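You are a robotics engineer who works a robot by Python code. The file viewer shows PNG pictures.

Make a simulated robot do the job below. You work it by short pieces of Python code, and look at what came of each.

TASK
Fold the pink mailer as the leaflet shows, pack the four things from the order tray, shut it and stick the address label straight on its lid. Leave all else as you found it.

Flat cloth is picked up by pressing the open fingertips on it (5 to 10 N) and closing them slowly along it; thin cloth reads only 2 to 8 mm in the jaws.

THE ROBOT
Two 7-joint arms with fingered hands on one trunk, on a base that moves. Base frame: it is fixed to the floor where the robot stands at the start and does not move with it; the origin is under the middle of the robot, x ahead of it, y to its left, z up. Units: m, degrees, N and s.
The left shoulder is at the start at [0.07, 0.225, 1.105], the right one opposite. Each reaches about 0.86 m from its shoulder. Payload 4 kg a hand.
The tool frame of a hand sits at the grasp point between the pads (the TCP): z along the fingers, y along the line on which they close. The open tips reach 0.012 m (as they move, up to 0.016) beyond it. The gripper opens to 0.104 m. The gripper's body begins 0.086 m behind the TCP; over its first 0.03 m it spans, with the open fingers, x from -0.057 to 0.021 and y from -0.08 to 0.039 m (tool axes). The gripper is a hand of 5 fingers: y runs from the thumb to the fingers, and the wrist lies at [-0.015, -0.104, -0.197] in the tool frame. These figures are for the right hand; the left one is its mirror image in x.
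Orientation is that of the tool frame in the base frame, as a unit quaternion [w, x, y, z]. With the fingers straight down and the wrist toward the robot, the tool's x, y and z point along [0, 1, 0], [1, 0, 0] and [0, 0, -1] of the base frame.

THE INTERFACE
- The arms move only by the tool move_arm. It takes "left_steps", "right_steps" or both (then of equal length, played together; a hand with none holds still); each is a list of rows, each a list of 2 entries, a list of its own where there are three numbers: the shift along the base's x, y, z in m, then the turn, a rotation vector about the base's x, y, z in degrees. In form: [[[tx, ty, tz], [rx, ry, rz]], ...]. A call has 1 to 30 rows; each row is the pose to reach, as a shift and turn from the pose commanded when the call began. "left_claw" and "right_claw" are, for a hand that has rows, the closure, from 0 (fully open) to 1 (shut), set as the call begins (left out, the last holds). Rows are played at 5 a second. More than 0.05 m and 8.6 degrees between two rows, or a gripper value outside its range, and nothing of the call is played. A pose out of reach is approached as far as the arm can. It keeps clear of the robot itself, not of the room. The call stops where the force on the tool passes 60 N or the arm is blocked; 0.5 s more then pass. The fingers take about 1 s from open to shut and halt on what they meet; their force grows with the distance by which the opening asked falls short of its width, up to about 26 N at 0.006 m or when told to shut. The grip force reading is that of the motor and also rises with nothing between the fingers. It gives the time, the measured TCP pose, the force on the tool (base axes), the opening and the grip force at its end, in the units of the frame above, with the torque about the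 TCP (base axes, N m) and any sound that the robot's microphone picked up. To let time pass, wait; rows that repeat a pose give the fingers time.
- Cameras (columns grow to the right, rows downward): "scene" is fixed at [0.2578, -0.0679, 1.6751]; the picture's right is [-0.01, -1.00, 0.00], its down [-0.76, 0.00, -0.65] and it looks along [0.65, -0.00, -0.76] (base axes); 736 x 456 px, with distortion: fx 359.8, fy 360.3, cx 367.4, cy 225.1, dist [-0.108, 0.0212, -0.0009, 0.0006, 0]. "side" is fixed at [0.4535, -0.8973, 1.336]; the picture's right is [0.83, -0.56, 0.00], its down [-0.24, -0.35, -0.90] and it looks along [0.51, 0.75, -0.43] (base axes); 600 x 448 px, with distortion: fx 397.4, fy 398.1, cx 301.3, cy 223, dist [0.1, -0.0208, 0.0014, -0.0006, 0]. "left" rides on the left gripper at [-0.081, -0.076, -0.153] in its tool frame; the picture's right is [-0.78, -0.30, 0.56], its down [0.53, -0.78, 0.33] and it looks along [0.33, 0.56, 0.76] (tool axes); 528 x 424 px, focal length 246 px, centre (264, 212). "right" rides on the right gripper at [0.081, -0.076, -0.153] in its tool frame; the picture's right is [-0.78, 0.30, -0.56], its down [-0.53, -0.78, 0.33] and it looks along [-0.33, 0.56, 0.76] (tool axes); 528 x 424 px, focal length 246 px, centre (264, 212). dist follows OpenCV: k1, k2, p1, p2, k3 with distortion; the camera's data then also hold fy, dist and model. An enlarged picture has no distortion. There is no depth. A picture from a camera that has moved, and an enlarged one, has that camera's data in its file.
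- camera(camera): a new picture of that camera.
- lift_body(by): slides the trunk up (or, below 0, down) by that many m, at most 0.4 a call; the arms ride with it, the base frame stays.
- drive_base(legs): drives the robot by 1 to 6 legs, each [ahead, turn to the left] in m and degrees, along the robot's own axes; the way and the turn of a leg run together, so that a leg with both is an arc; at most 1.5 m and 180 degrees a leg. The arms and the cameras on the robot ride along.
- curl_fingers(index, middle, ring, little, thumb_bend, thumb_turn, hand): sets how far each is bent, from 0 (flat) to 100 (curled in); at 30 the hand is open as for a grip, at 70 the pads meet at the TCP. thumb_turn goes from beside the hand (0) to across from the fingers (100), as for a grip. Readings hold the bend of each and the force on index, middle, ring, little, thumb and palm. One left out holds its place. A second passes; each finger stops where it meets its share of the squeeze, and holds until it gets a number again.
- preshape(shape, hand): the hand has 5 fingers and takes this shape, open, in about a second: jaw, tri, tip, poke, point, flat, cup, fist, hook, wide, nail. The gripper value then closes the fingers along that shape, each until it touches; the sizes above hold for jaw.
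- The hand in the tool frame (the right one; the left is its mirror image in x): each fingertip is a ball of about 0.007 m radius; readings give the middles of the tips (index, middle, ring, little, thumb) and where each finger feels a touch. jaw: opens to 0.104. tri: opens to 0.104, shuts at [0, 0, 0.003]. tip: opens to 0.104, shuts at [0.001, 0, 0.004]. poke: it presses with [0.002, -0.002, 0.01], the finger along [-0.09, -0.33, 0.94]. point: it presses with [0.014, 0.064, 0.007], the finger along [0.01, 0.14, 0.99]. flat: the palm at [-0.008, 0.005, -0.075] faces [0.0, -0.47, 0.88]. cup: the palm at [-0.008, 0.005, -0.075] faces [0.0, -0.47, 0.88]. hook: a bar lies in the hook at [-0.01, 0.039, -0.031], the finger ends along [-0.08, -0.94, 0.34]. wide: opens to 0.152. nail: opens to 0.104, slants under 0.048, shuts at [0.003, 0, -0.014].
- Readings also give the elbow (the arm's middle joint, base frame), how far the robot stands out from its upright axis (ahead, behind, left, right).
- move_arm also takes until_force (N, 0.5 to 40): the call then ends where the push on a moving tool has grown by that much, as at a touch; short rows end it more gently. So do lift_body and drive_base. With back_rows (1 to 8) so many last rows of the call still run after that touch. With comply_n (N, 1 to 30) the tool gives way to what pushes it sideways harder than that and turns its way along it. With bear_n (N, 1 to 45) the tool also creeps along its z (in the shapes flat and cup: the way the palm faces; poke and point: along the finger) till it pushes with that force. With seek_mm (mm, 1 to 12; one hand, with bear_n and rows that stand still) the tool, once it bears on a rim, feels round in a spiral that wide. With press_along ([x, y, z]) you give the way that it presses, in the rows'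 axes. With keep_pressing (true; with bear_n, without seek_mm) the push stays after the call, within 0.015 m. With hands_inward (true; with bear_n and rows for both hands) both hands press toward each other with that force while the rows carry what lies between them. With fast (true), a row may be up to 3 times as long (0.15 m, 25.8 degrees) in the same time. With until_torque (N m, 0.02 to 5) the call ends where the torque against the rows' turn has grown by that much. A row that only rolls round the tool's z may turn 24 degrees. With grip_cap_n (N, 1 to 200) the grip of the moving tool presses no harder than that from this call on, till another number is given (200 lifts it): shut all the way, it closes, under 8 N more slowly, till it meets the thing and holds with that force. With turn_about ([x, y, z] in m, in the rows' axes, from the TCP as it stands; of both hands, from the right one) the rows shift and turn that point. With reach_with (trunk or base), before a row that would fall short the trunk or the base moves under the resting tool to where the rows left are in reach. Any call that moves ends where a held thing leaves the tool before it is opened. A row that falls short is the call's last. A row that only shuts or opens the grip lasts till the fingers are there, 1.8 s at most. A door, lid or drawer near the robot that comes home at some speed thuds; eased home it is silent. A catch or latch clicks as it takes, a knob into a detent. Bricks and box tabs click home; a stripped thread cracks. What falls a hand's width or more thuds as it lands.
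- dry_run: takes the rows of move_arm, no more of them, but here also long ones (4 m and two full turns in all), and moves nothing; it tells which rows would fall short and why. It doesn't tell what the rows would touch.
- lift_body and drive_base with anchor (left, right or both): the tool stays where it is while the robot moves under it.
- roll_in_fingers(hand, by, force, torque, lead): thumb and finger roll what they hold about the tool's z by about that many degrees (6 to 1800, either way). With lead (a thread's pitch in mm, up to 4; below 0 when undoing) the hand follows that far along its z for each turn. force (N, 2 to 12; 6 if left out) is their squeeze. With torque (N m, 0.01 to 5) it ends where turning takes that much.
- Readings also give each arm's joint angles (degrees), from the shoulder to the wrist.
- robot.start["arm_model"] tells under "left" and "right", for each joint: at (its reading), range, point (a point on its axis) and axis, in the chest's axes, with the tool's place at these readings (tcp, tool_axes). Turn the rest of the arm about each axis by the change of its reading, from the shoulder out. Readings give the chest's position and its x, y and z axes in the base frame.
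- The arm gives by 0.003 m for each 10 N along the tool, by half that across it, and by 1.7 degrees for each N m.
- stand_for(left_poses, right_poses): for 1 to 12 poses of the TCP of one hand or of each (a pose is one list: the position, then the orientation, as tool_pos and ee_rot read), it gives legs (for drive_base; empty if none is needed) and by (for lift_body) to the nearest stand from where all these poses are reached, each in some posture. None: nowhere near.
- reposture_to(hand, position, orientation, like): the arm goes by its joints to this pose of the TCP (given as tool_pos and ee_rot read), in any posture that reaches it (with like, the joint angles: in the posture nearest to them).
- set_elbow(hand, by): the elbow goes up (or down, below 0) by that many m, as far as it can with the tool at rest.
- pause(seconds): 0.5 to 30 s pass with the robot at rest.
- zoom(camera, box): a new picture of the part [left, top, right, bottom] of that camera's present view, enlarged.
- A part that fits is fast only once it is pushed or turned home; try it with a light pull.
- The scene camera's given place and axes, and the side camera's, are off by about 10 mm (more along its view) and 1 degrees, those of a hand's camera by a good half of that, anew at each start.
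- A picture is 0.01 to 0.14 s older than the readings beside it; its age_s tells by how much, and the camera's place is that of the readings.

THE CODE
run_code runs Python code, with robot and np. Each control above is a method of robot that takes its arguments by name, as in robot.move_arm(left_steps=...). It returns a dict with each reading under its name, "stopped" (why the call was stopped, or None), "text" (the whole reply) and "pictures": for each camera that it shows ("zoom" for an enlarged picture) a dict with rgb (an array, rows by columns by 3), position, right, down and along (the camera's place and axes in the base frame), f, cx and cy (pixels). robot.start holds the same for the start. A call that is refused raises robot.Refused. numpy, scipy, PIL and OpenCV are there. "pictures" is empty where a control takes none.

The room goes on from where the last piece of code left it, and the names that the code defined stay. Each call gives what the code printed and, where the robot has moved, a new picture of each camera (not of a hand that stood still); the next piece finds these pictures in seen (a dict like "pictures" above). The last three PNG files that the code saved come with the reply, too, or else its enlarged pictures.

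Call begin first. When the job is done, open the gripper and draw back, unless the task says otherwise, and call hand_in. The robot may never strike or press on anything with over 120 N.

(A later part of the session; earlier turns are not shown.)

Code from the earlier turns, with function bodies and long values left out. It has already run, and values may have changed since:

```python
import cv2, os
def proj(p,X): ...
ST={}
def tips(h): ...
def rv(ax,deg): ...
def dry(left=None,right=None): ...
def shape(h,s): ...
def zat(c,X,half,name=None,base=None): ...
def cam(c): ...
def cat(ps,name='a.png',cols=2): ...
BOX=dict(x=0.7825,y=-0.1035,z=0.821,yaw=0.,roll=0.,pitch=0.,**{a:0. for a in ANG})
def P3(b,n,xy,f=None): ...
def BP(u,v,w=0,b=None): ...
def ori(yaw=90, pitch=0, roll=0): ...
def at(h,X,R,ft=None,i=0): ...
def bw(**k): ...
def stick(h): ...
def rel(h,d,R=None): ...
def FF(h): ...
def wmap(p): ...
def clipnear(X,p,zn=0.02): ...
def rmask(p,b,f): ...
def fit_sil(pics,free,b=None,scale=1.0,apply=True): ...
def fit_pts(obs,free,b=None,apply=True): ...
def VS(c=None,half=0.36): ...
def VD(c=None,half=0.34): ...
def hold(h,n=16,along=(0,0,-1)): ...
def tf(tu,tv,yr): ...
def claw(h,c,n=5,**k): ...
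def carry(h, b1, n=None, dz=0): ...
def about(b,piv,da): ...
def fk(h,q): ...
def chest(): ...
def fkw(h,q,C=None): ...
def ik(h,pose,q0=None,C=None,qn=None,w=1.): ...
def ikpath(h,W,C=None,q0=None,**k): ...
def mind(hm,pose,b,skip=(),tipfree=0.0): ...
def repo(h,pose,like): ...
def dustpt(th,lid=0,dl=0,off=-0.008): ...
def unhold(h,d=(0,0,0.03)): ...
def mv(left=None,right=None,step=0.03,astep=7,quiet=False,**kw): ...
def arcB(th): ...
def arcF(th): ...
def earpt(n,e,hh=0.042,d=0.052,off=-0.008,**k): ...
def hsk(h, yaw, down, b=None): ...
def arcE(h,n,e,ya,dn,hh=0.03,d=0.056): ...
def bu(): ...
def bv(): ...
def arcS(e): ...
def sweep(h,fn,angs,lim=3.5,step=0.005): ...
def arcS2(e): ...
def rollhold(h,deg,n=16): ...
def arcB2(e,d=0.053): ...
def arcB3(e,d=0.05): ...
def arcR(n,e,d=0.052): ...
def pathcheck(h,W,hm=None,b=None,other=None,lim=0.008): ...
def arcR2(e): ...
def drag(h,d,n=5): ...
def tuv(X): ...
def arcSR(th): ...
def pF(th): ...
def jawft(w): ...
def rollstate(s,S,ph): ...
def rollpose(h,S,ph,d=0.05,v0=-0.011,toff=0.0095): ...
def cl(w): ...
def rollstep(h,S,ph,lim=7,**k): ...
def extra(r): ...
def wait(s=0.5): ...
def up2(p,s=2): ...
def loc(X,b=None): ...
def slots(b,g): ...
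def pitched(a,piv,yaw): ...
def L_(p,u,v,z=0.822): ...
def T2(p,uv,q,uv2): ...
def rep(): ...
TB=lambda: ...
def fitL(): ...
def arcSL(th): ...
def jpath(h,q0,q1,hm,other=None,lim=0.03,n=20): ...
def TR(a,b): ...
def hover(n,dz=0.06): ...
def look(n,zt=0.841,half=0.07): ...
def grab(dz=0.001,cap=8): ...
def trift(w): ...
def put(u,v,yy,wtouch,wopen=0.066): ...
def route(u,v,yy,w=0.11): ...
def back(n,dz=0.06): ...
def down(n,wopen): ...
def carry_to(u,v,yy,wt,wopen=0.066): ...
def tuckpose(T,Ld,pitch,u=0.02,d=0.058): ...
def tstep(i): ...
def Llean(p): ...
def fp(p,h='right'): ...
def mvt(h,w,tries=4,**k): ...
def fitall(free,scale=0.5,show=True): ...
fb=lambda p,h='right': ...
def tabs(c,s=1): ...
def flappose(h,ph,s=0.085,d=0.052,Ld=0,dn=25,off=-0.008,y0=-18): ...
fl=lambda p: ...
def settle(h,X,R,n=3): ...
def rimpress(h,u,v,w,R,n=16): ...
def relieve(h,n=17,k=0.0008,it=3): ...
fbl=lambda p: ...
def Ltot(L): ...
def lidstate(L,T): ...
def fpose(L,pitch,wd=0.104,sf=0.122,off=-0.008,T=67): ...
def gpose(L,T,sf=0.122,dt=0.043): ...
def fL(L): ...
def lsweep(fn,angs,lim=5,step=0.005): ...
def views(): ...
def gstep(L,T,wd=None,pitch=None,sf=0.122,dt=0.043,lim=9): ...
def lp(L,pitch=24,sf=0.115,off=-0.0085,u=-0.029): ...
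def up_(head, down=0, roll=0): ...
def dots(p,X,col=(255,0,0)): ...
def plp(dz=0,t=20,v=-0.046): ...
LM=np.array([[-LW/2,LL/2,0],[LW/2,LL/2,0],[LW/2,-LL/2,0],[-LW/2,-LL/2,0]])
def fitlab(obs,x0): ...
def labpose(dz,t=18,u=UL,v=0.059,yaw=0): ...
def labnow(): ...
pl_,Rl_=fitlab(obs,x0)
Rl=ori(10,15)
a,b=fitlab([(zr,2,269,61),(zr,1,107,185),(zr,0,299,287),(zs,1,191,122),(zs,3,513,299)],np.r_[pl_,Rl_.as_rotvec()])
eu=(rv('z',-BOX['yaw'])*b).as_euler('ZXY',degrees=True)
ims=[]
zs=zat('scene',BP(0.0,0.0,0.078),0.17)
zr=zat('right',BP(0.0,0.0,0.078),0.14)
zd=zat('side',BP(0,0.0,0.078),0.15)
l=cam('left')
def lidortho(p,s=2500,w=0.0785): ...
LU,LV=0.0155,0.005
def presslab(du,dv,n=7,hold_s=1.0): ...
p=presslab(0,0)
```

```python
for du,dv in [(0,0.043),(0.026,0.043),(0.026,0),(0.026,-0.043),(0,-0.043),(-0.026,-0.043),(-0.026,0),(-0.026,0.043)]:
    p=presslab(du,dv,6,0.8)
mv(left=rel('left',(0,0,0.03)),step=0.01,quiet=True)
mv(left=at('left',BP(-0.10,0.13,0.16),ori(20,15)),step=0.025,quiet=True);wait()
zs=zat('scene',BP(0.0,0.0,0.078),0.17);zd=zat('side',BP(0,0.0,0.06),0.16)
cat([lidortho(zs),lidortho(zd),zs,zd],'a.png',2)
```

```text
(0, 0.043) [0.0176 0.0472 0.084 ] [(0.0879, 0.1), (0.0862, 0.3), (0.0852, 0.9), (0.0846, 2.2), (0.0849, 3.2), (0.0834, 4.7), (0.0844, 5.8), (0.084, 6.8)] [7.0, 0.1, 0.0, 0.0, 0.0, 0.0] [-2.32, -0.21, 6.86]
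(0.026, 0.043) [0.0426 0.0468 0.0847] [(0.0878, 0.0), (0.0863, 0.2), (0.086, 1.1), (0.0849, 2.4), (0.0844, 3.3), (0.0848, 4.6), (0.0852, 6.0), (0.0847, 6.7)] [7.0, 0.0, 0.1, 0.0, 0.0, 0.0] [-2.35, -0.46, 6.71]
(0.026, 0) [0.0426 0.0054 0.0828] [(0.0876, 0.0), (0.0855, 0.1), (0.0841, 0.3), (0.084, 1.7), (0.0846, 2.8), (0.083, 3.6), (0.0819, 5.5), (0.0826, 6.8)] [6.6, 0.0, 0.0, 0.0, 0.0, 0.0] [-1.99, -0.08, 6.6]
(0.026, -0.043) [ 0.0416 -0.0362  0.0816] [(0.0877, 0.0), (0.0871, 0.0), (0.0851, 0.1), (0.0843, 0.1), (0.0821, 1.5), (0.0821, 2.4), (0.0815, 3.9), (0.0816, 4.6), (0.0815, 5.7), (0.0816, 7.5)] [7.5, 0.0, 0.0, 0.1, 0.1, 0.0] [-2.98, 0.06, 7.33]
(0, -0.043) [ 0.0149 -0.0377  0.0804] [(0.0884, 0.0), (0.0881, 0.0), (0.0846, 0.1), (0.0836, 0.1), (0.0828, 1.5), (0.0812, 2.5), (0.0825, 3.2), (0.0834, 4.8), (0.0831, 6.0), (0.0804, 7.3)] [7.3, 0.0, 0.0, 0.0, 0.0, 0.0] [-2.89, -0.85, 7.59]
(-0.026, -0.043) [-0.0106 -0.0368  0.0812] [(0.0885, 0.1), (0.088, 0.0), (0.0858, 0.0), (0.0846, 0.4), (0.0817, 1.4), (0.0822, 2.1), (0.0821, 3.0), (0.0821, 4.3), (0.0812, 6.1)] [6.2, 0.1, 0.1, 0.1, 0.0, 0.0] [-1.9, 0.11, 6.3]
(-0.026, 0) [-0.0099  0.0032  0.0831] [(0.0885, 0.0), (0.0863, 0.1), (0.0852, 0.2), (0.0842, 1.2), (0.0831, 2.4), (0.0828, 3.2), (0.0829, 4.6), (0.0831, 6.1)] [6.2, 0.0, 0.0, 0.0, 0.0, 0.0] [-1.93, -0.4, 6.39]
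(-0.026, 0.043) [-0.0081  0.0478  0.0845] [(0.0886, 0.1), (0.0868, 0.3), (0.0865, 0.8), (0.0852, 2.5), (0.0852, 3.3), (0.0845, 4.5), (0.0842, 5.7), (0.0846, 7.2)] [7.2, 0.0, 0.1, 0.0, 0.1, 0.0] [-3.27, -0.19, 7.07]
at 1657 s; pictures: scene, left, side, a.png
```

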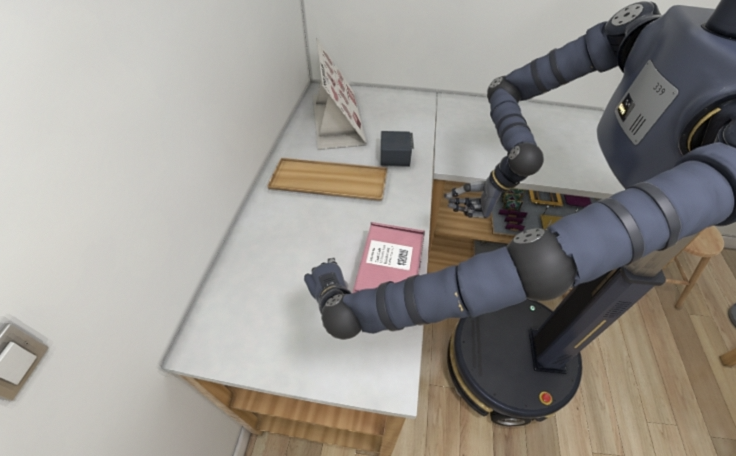

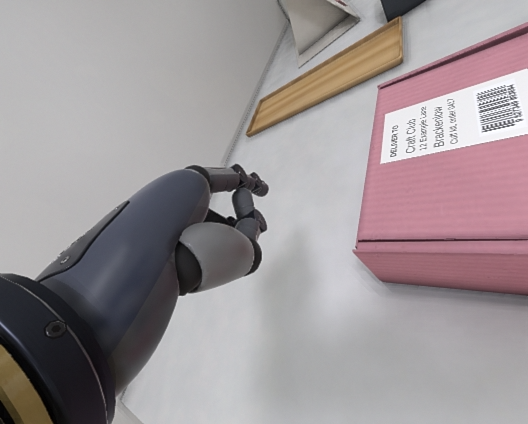

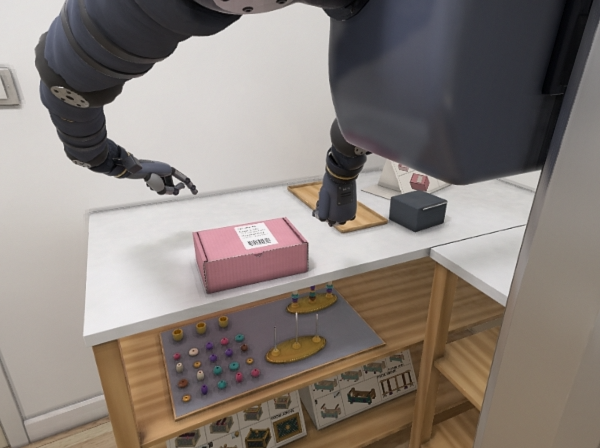

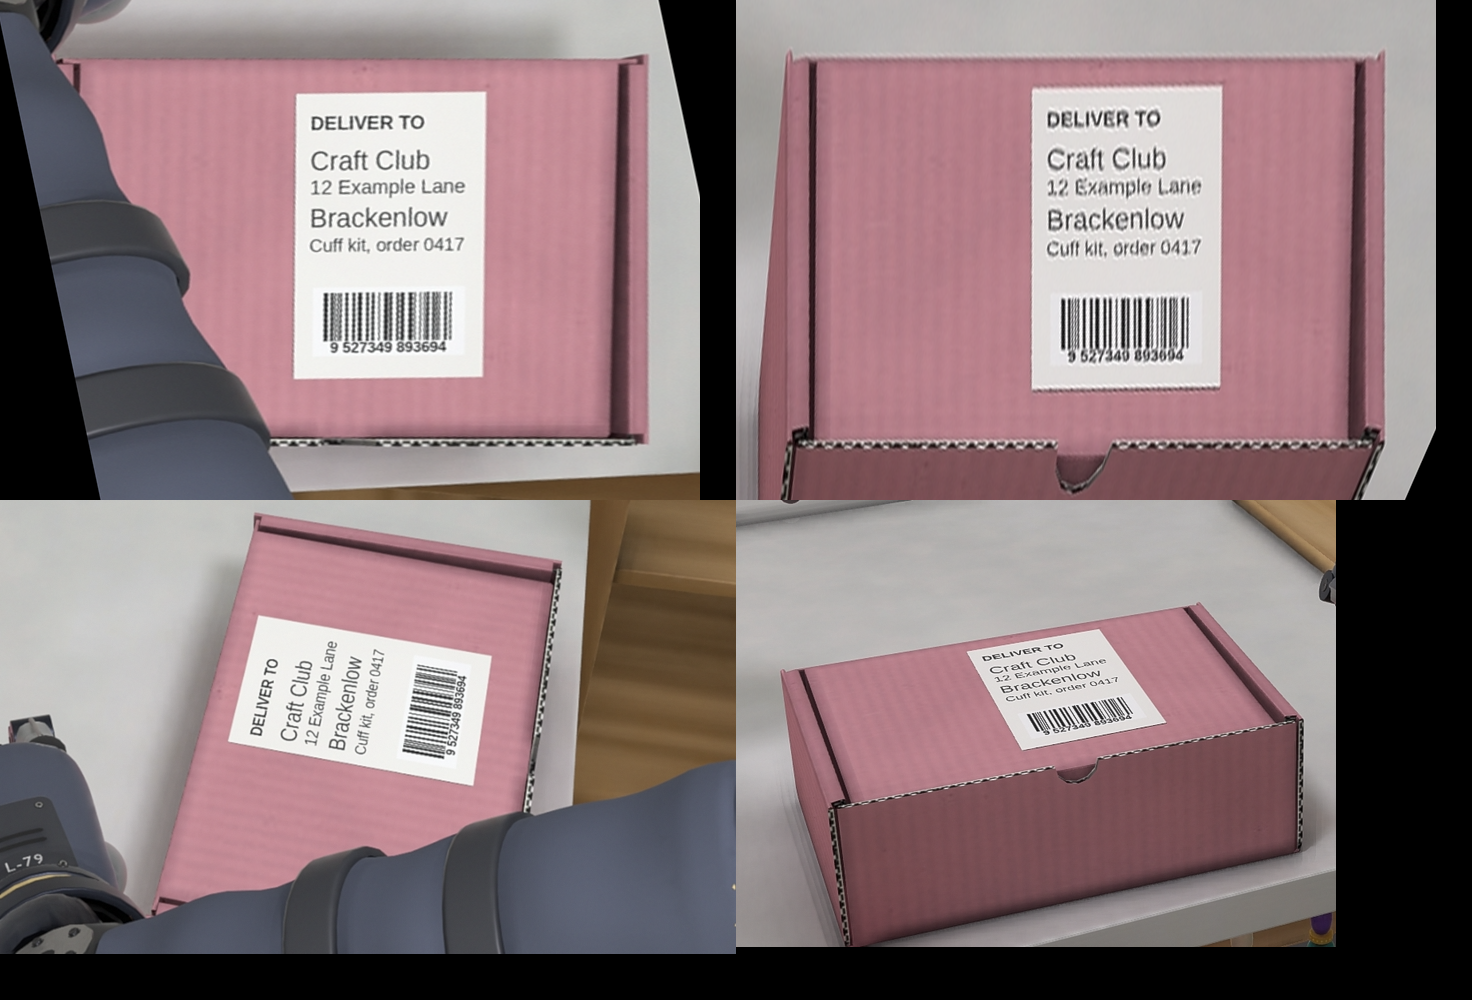

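```python
zd0=zat('side',BP(0,0.0,0.06),0.16);o0=lidortho(zd0)
mv(left=at('left',BP(LU,LV+0.02,0.13),Rl),step=0.025,quiet=True)
mv(left=at('left',BP(LU,LV,0.095),Rl),step=0.012,quiet=True);wait()
mv(left=at('left',BP(LU,LV,0.0865),Rl),step=0.003,quiet=True);wait()
for k in range(8):
    if ST['left_finger forces'][0]>1.0: break
    mv(left=rel('left',(0,0,-0.001)),quiet=True);wait()
print(loc(tips('left'))[0],ST['left_finger forces'][0],ST['left_mean force'])
for k in range(5):
    mv(left=rel('left',0.002*bu()),quiet=True);wait(1)
    print(np.round(loc(tips('left'))[0],4),ST['left_finger forces'][0],ST['left_mean force'])
mv(left=rel('left',(0,0,0.04)),step=0.005,quiet=True)
mv(left=at('left',BP(-0.10,0.13,0.16),ori(20,15)),step=0.025,quiet=True);wait()
zd=zat('side',BP(0,0.0,0.06),0.16);o1=lidortho(zd)
cat([o0,o1,np.clip(128+2*(o1.astype(int)-o0),0,255).astype(np.uint8)],'a.png',2)
```

```text
[0.0146 0.0039 0.0832] 1.3 [-0.18, 0.07, 1.04]
[0.0176 0.0032 0.0831] 2.1 [-1.34, 0.15, 2.18]
[0.02   0.0041 0.0842] 0.9 [-0.32, 0.13, 0.93]
[0.0219 0.0049 0.0837] 0.8 [-0.49, 0.32, 0.97]
[0.0224 0.0035 0.0841] 0.6 [-0.2, 0.32, 0.67]
[0.0245 0.0037 0.0835] 0.6 [-0.39, 0.13, 0.84]
at 1677 s; pictures: scene, side, a.png
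```

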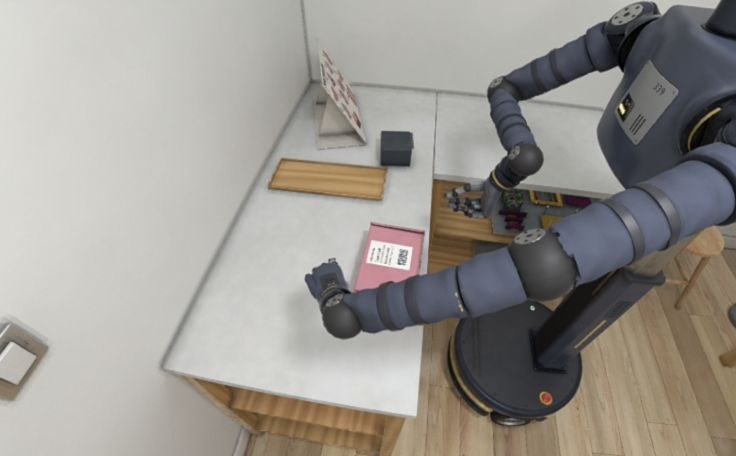

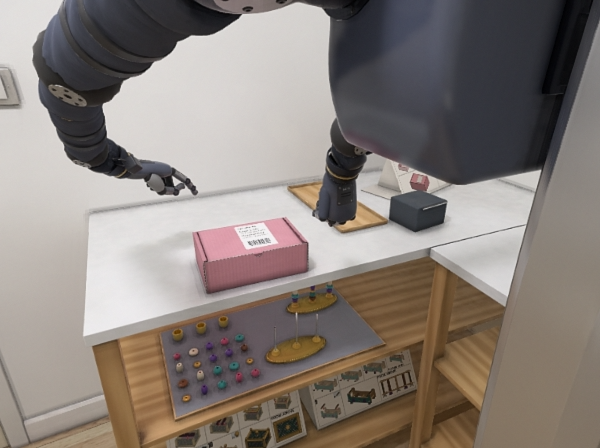

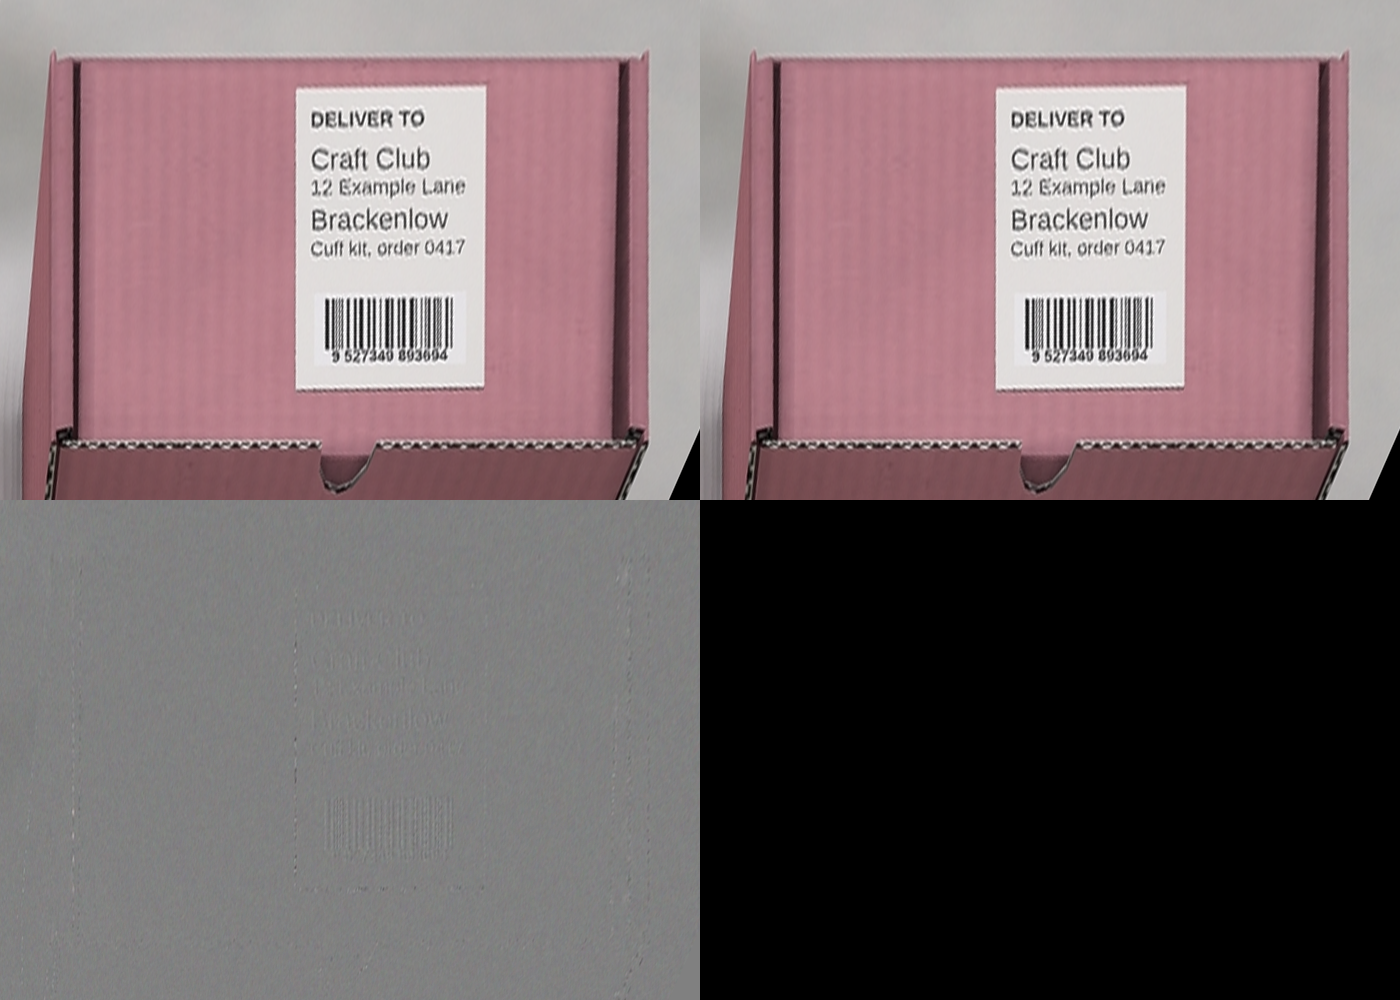

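```python
def presslab2(du,dv,n=8,hold_s=1.0):
    mv(left=at('left',BP(LU+du,LV+dv,0.097),Rl),step=0.02,quiet=True)
    mv(left=at('left',BP(LU+du,LV+dv,0.084),Rl),step=0.003,quiet=True);wait()
    for k in range(12):
        f=ST['left_finger forces'][0]
        if f>n: break
        mv(left=rel('left',np.array([0,0,-0.002])-0.0005*bu()),quiet=True);wait()
    wait(hold_s);print((du,dv),np.round(loc(tips('left'))[0],4),ST['left_finger forces'],ST['left_mean force'])
    mv(left=at('left',BP(LU+du,LV+dv,0.097),Rl),step=0.004,quiet=True)
mv(left=at('left',BP(LU,LV+0.02,0.13),Rl),step=0.025,quiet=True)
for du,dv in [(-0.024,0.022),(0,0.022),(0.024,0.022),(0.024,-0.022),(0,-0.022),(-0.024,-0.022)]: presslab2(du,dv,7.5,0.8)
presslab2(0,0,11,2)
mv(left=rel('left',(0,0,0.04)),step=0.01,quiet=True)
mv(left=at('left',BP(-0.10,0.13,0.16),ori(20,15)),step=0.025,quiet=True);wait()
zs=zat('scene',BP(0.0,0.0,0.078),0.17);zd=zat('side',BP(0,0.0,0.06),0.16)
cat([lidortho(zs),lidortho(zd),zs,zd],'a.png',2)
```

```text
(-0.024, 0.022) [-0.0068  0.0253  0.084 ] [8.8, 0.0, 0.0, 0.0, 0.0, 0.0] [-2.03, -0.48, 8.93]
(0, 0.022) [0.0144 0.0258 0.0831] [8.3, 0.0, 0.1, 0.1, 0.1, 0.0] [-1.74, -0.99, 8.42]
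(0.024, 0.022) [0.0411 0.026  0.084 ] [7.8, 0.1, 0.0, 0.0, 0.0, 0.0] [-1.69, -0.59, 7.54]
(0.024, -0.022) [ 0.0419 -0.0189  0.0817] [8.7, 0.0, 0.0, 0.0, 0.1, 0.1] [-2.05, -0.52, 8.48]
(0, -0.022) [ 0.0168 -0.0179  0.0812] [7.6, 0.0, 0.0, 0.0, 0.0, 0.0] [-2.08, -0.44, 7.63]
(-0.024, -0.022) [-0.0076 -0.0176  0.0825] [8.5, 0.0, 0.0, 0.1, 0.0, 0.0] [-1.87, -0.78, 8.47]
(0, 0) [0.0163 0.0047 0.0829] [11.0, 0.0, 0.0, 0.1, 0.1, 0.1] [-3.34, -1.13, 11.09]
at 1759 s; pictures: scene, side, a.png
```

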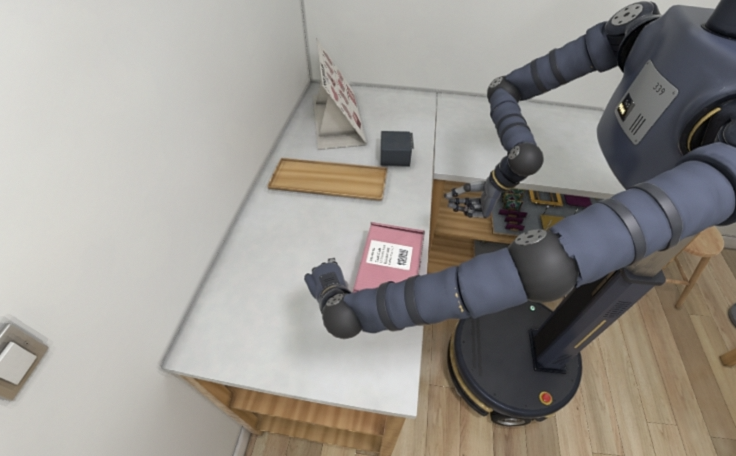

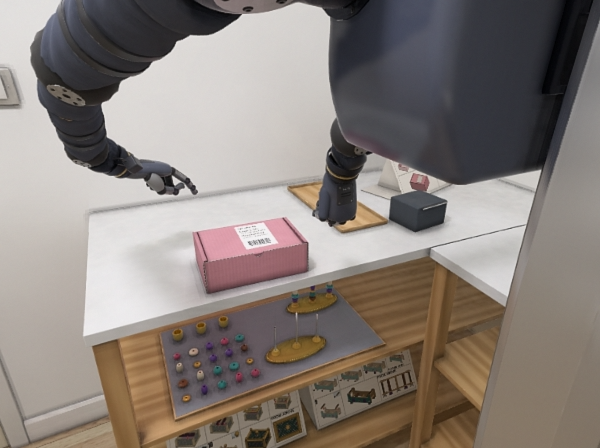

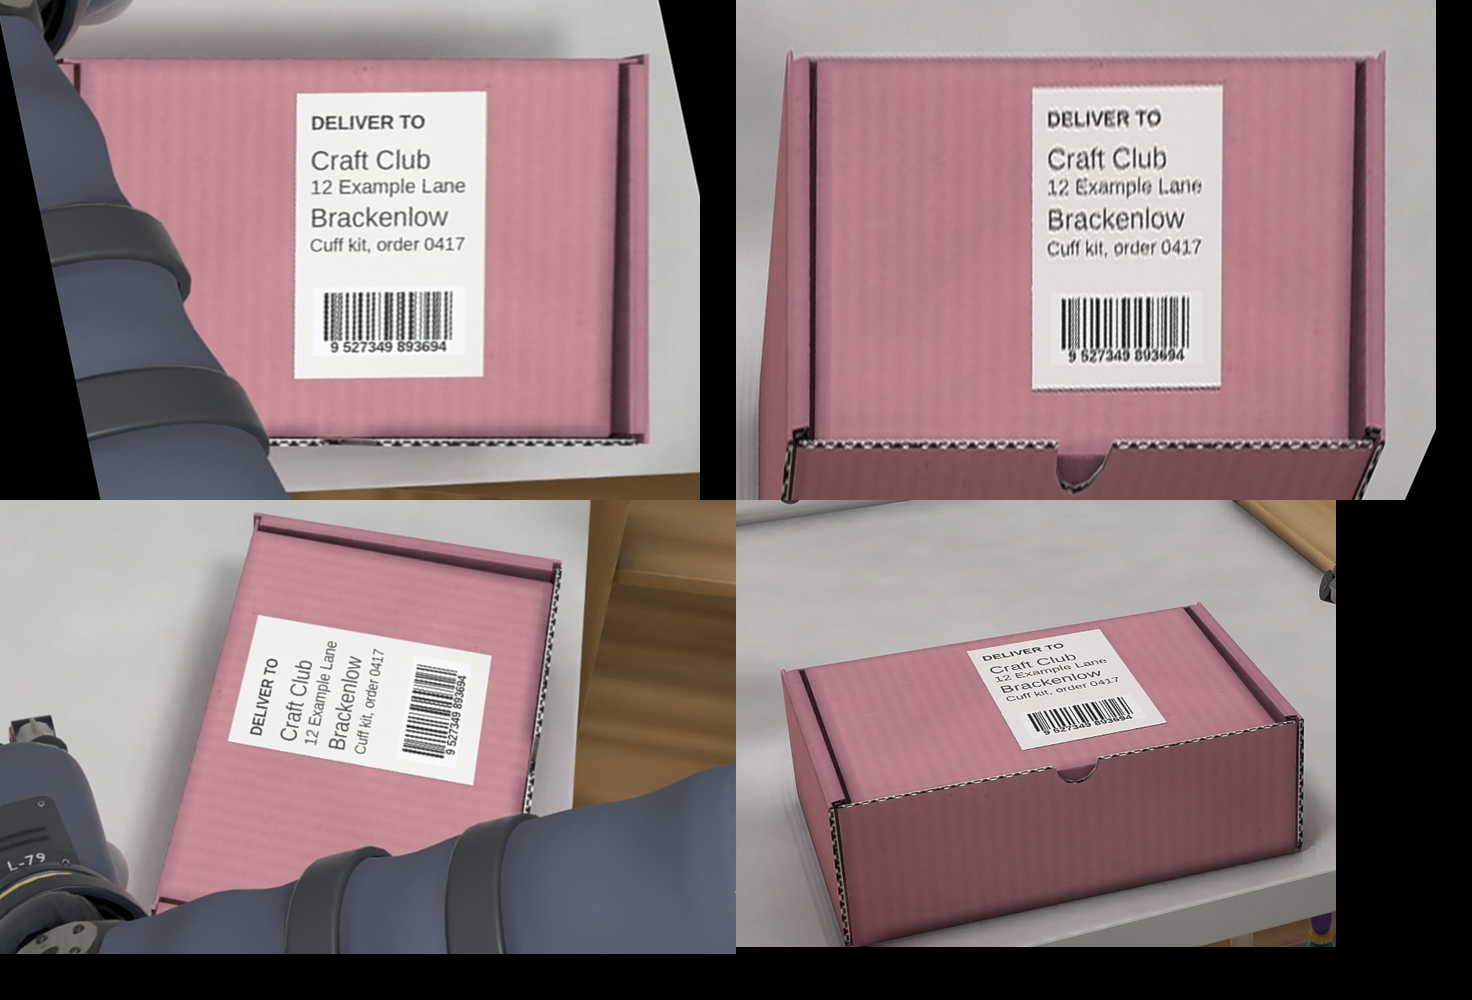

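```python
WL=[at('left',BP(-0.22,0.05,0.24),ori(35,20)),at('left',BP(-0.32,-0.10,0.28),ori(65,25))]
WR=[(np.array([1.06,-0.27,1.08]),up_(82,20)),(np.array([1.18,-0.33,1.10]),up_(86,15))]
print(dry(left=WL,right=WR))
mv(left=WL,right=WR,step=0.025,astep=5);wait()
shape('left','jaw');shape('right','jaw')
mv(left=[(None,None)]*5,right=[(None,None)]*5,left_claw=0,right_claw=0,grip_cap_n=200);wait(20)
print(ST['left_width'],ST['right_width'],FF('left'),FF('right'),ST['left_elbow'],ST['right_elbow'])
s0=robot.start['pictures'];s1=cam('scene');d1=cam('side')
cat([s0['scene'],s1,s0['side'],d1],'a.png',2)
zs=zat('scene',BP(0.0,0.0,0.05),0.2);zd=zat('side',BP(0,0.0,0.05),0.17)
cat([zs,zd,lidortho(zs),zat('scene',[1.3,0.0,0.87],0.4)],'b.png',2)
```

```text
every row is in reach
left fingertips at the last pose, as now bent (base frame): [[0.482, -0.164, 1.101], [0.424, -0.233, 1.123], [0.408, -0.231, 1.128], [0.396, -0.228, 1.131], [0.464, -0.198, 1.12]]
right fingertips at the last pose, as now bent (base frame): [[1.19, -0.328, 1.094], [1.172, -0.327, 1.095], [1.151, -0.391, 1.121], [1.139, -0.394, 1.123], [1.179, -0.32, 1.124]]
left pos [ 0.4469 -0.2109  1.0761] err [ 1.  -2.3  2.4] aerr 0.4 F [-0.2, -0.4, -0.3] w 0.028 ff [0.0, 0.1, 0.0, 0.0, 0.1, 0.1] q [86.5, 102.2, -124.5, 112.5, 61.2, 6.9, 11.8]
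right pos [ 1.1823 -0.3282  1.0994] err [ 2.3  1.8 -0.6] aerr 0.2 F [-0.2, -0.2, -0.7] w 0.0177 ff [0.0, 0.0, 0.0, 0.0, 0.0, 0.0] q [44.8, 84.5, -84.0, 142.0, 15.5, -56.0, -102.2]
left pos [ 0.4468 -0.2112  1.0761] err [ 0.9 -2.6  2.4] aerr 0.4 F [0.5, 0.4, 0.1] w 0.1041 ff [0.0, 0.1, 0.0, 0.0, 0.0, 0.1] q [86.4, 102.2, -124.5, 112.5, 61.2, 6.9, 11.8]
right pos [ 1.1823 -0.3285  1.0995] err [ 2.3  1.5 -0.5] aerr 0.1 F [0.1, -1.1, -0.1] w 0.098 ff [0.0, 0.0, 0.0, 0.0, 0.0, 0.0] q [44.8, 84.5, -84.0, 142.0, 15.5, -56.0, -102.2]
0.1041 0.098 [-0.8  0.6 -0.2] [0.  0.3 0.4] [0.2757, -0.6029, 1.393] [1.3805, -0.6689, 1.3662]
at 1787 s; pictures: scene, right, left, side, a.png, b.png
```

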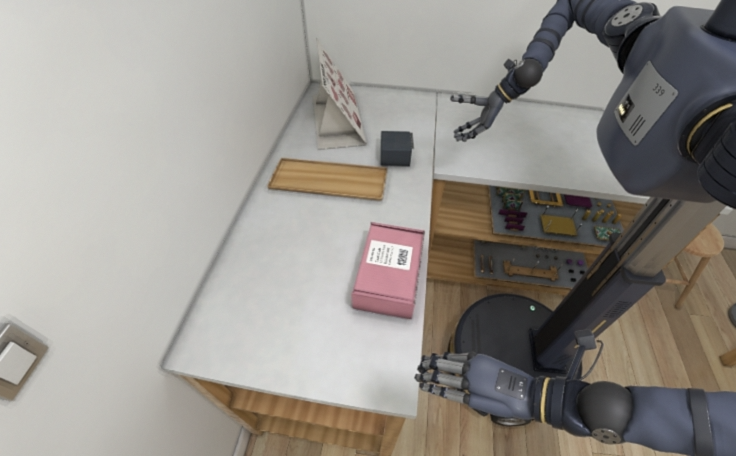

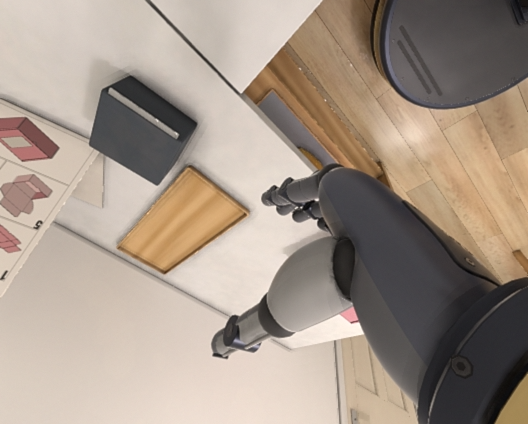

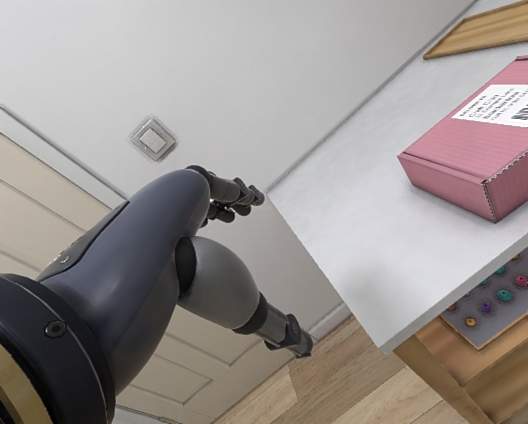

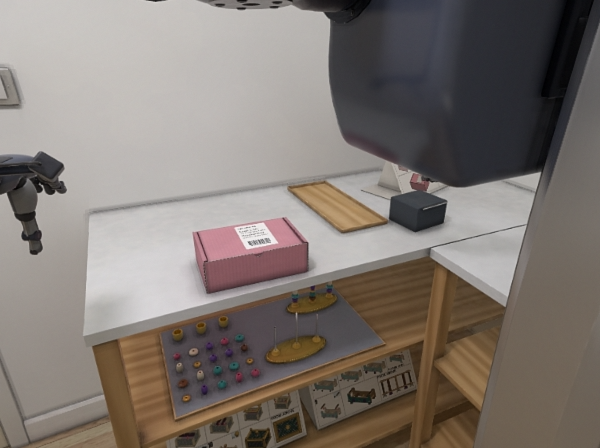

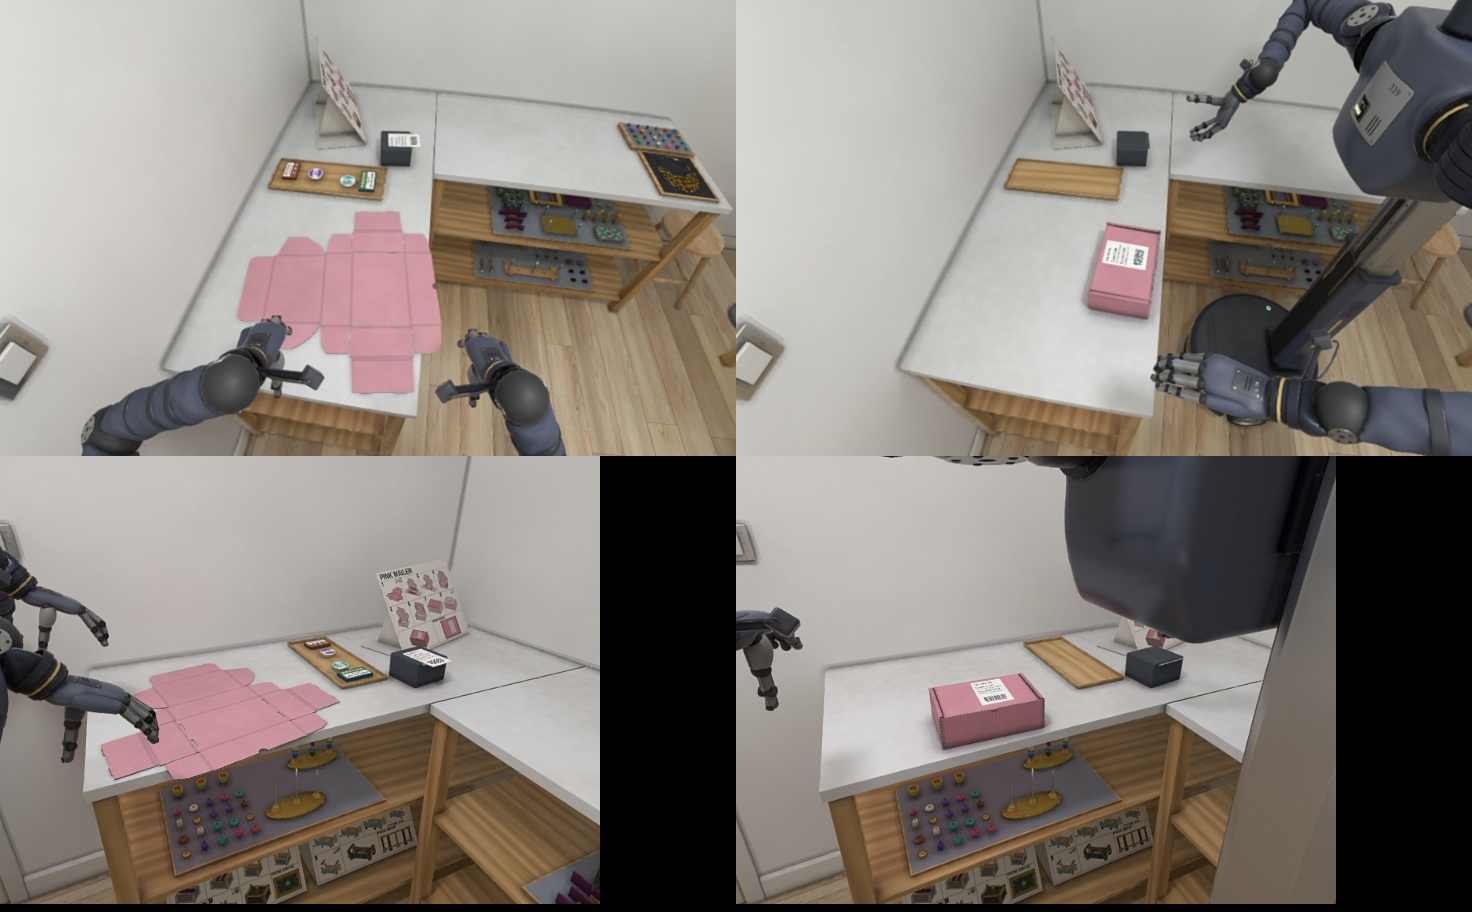

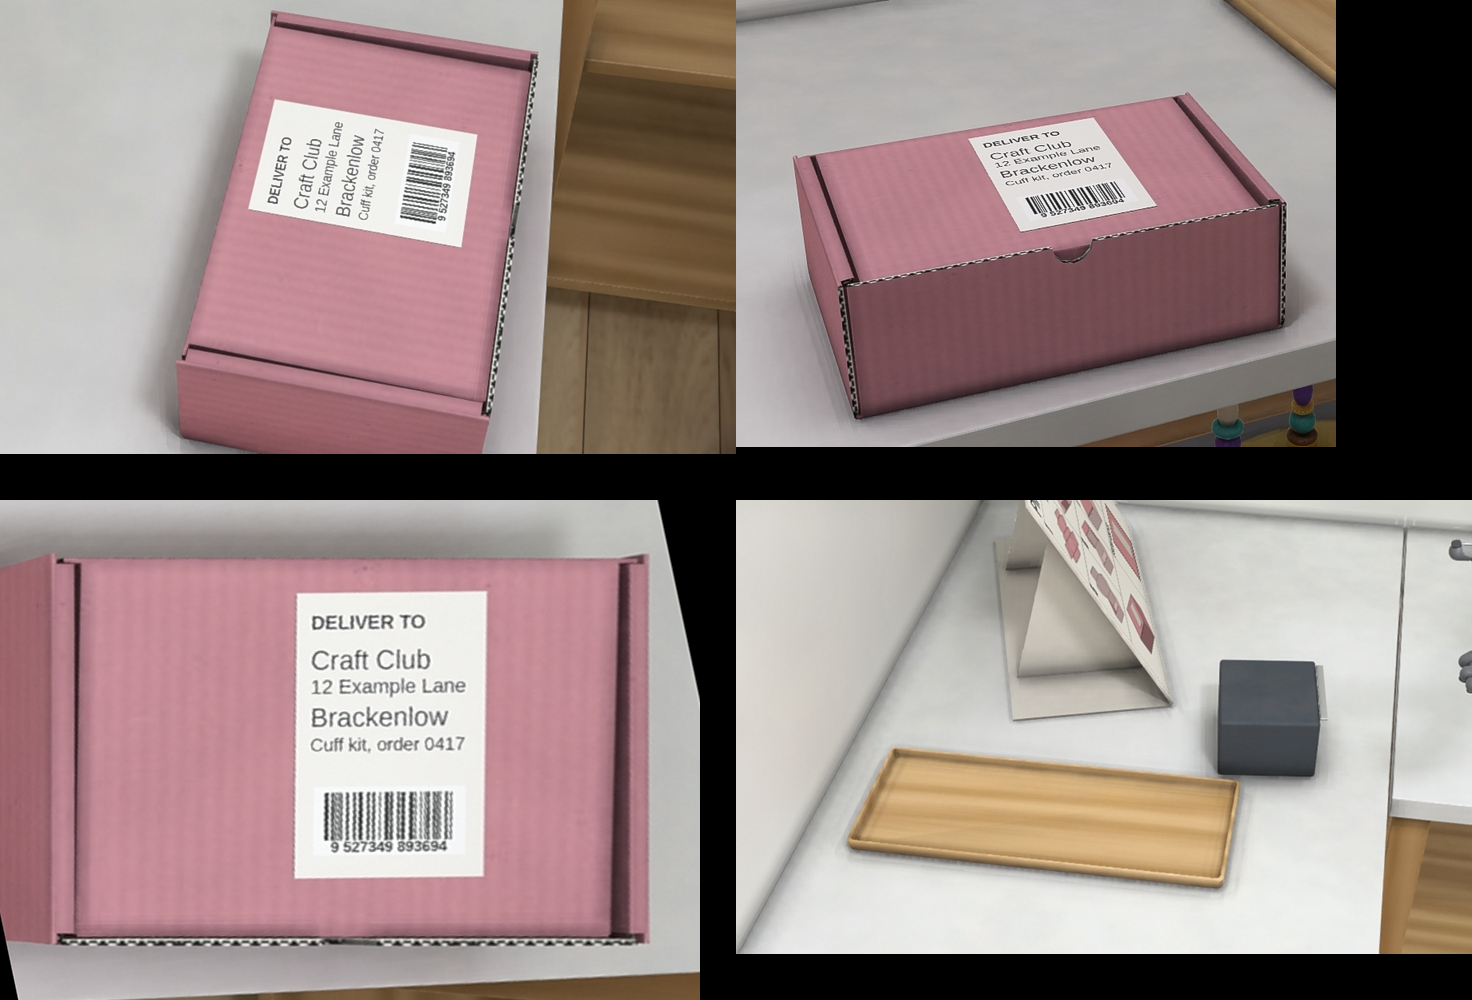

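Request:
hand_in()

```text
Handed in.
```

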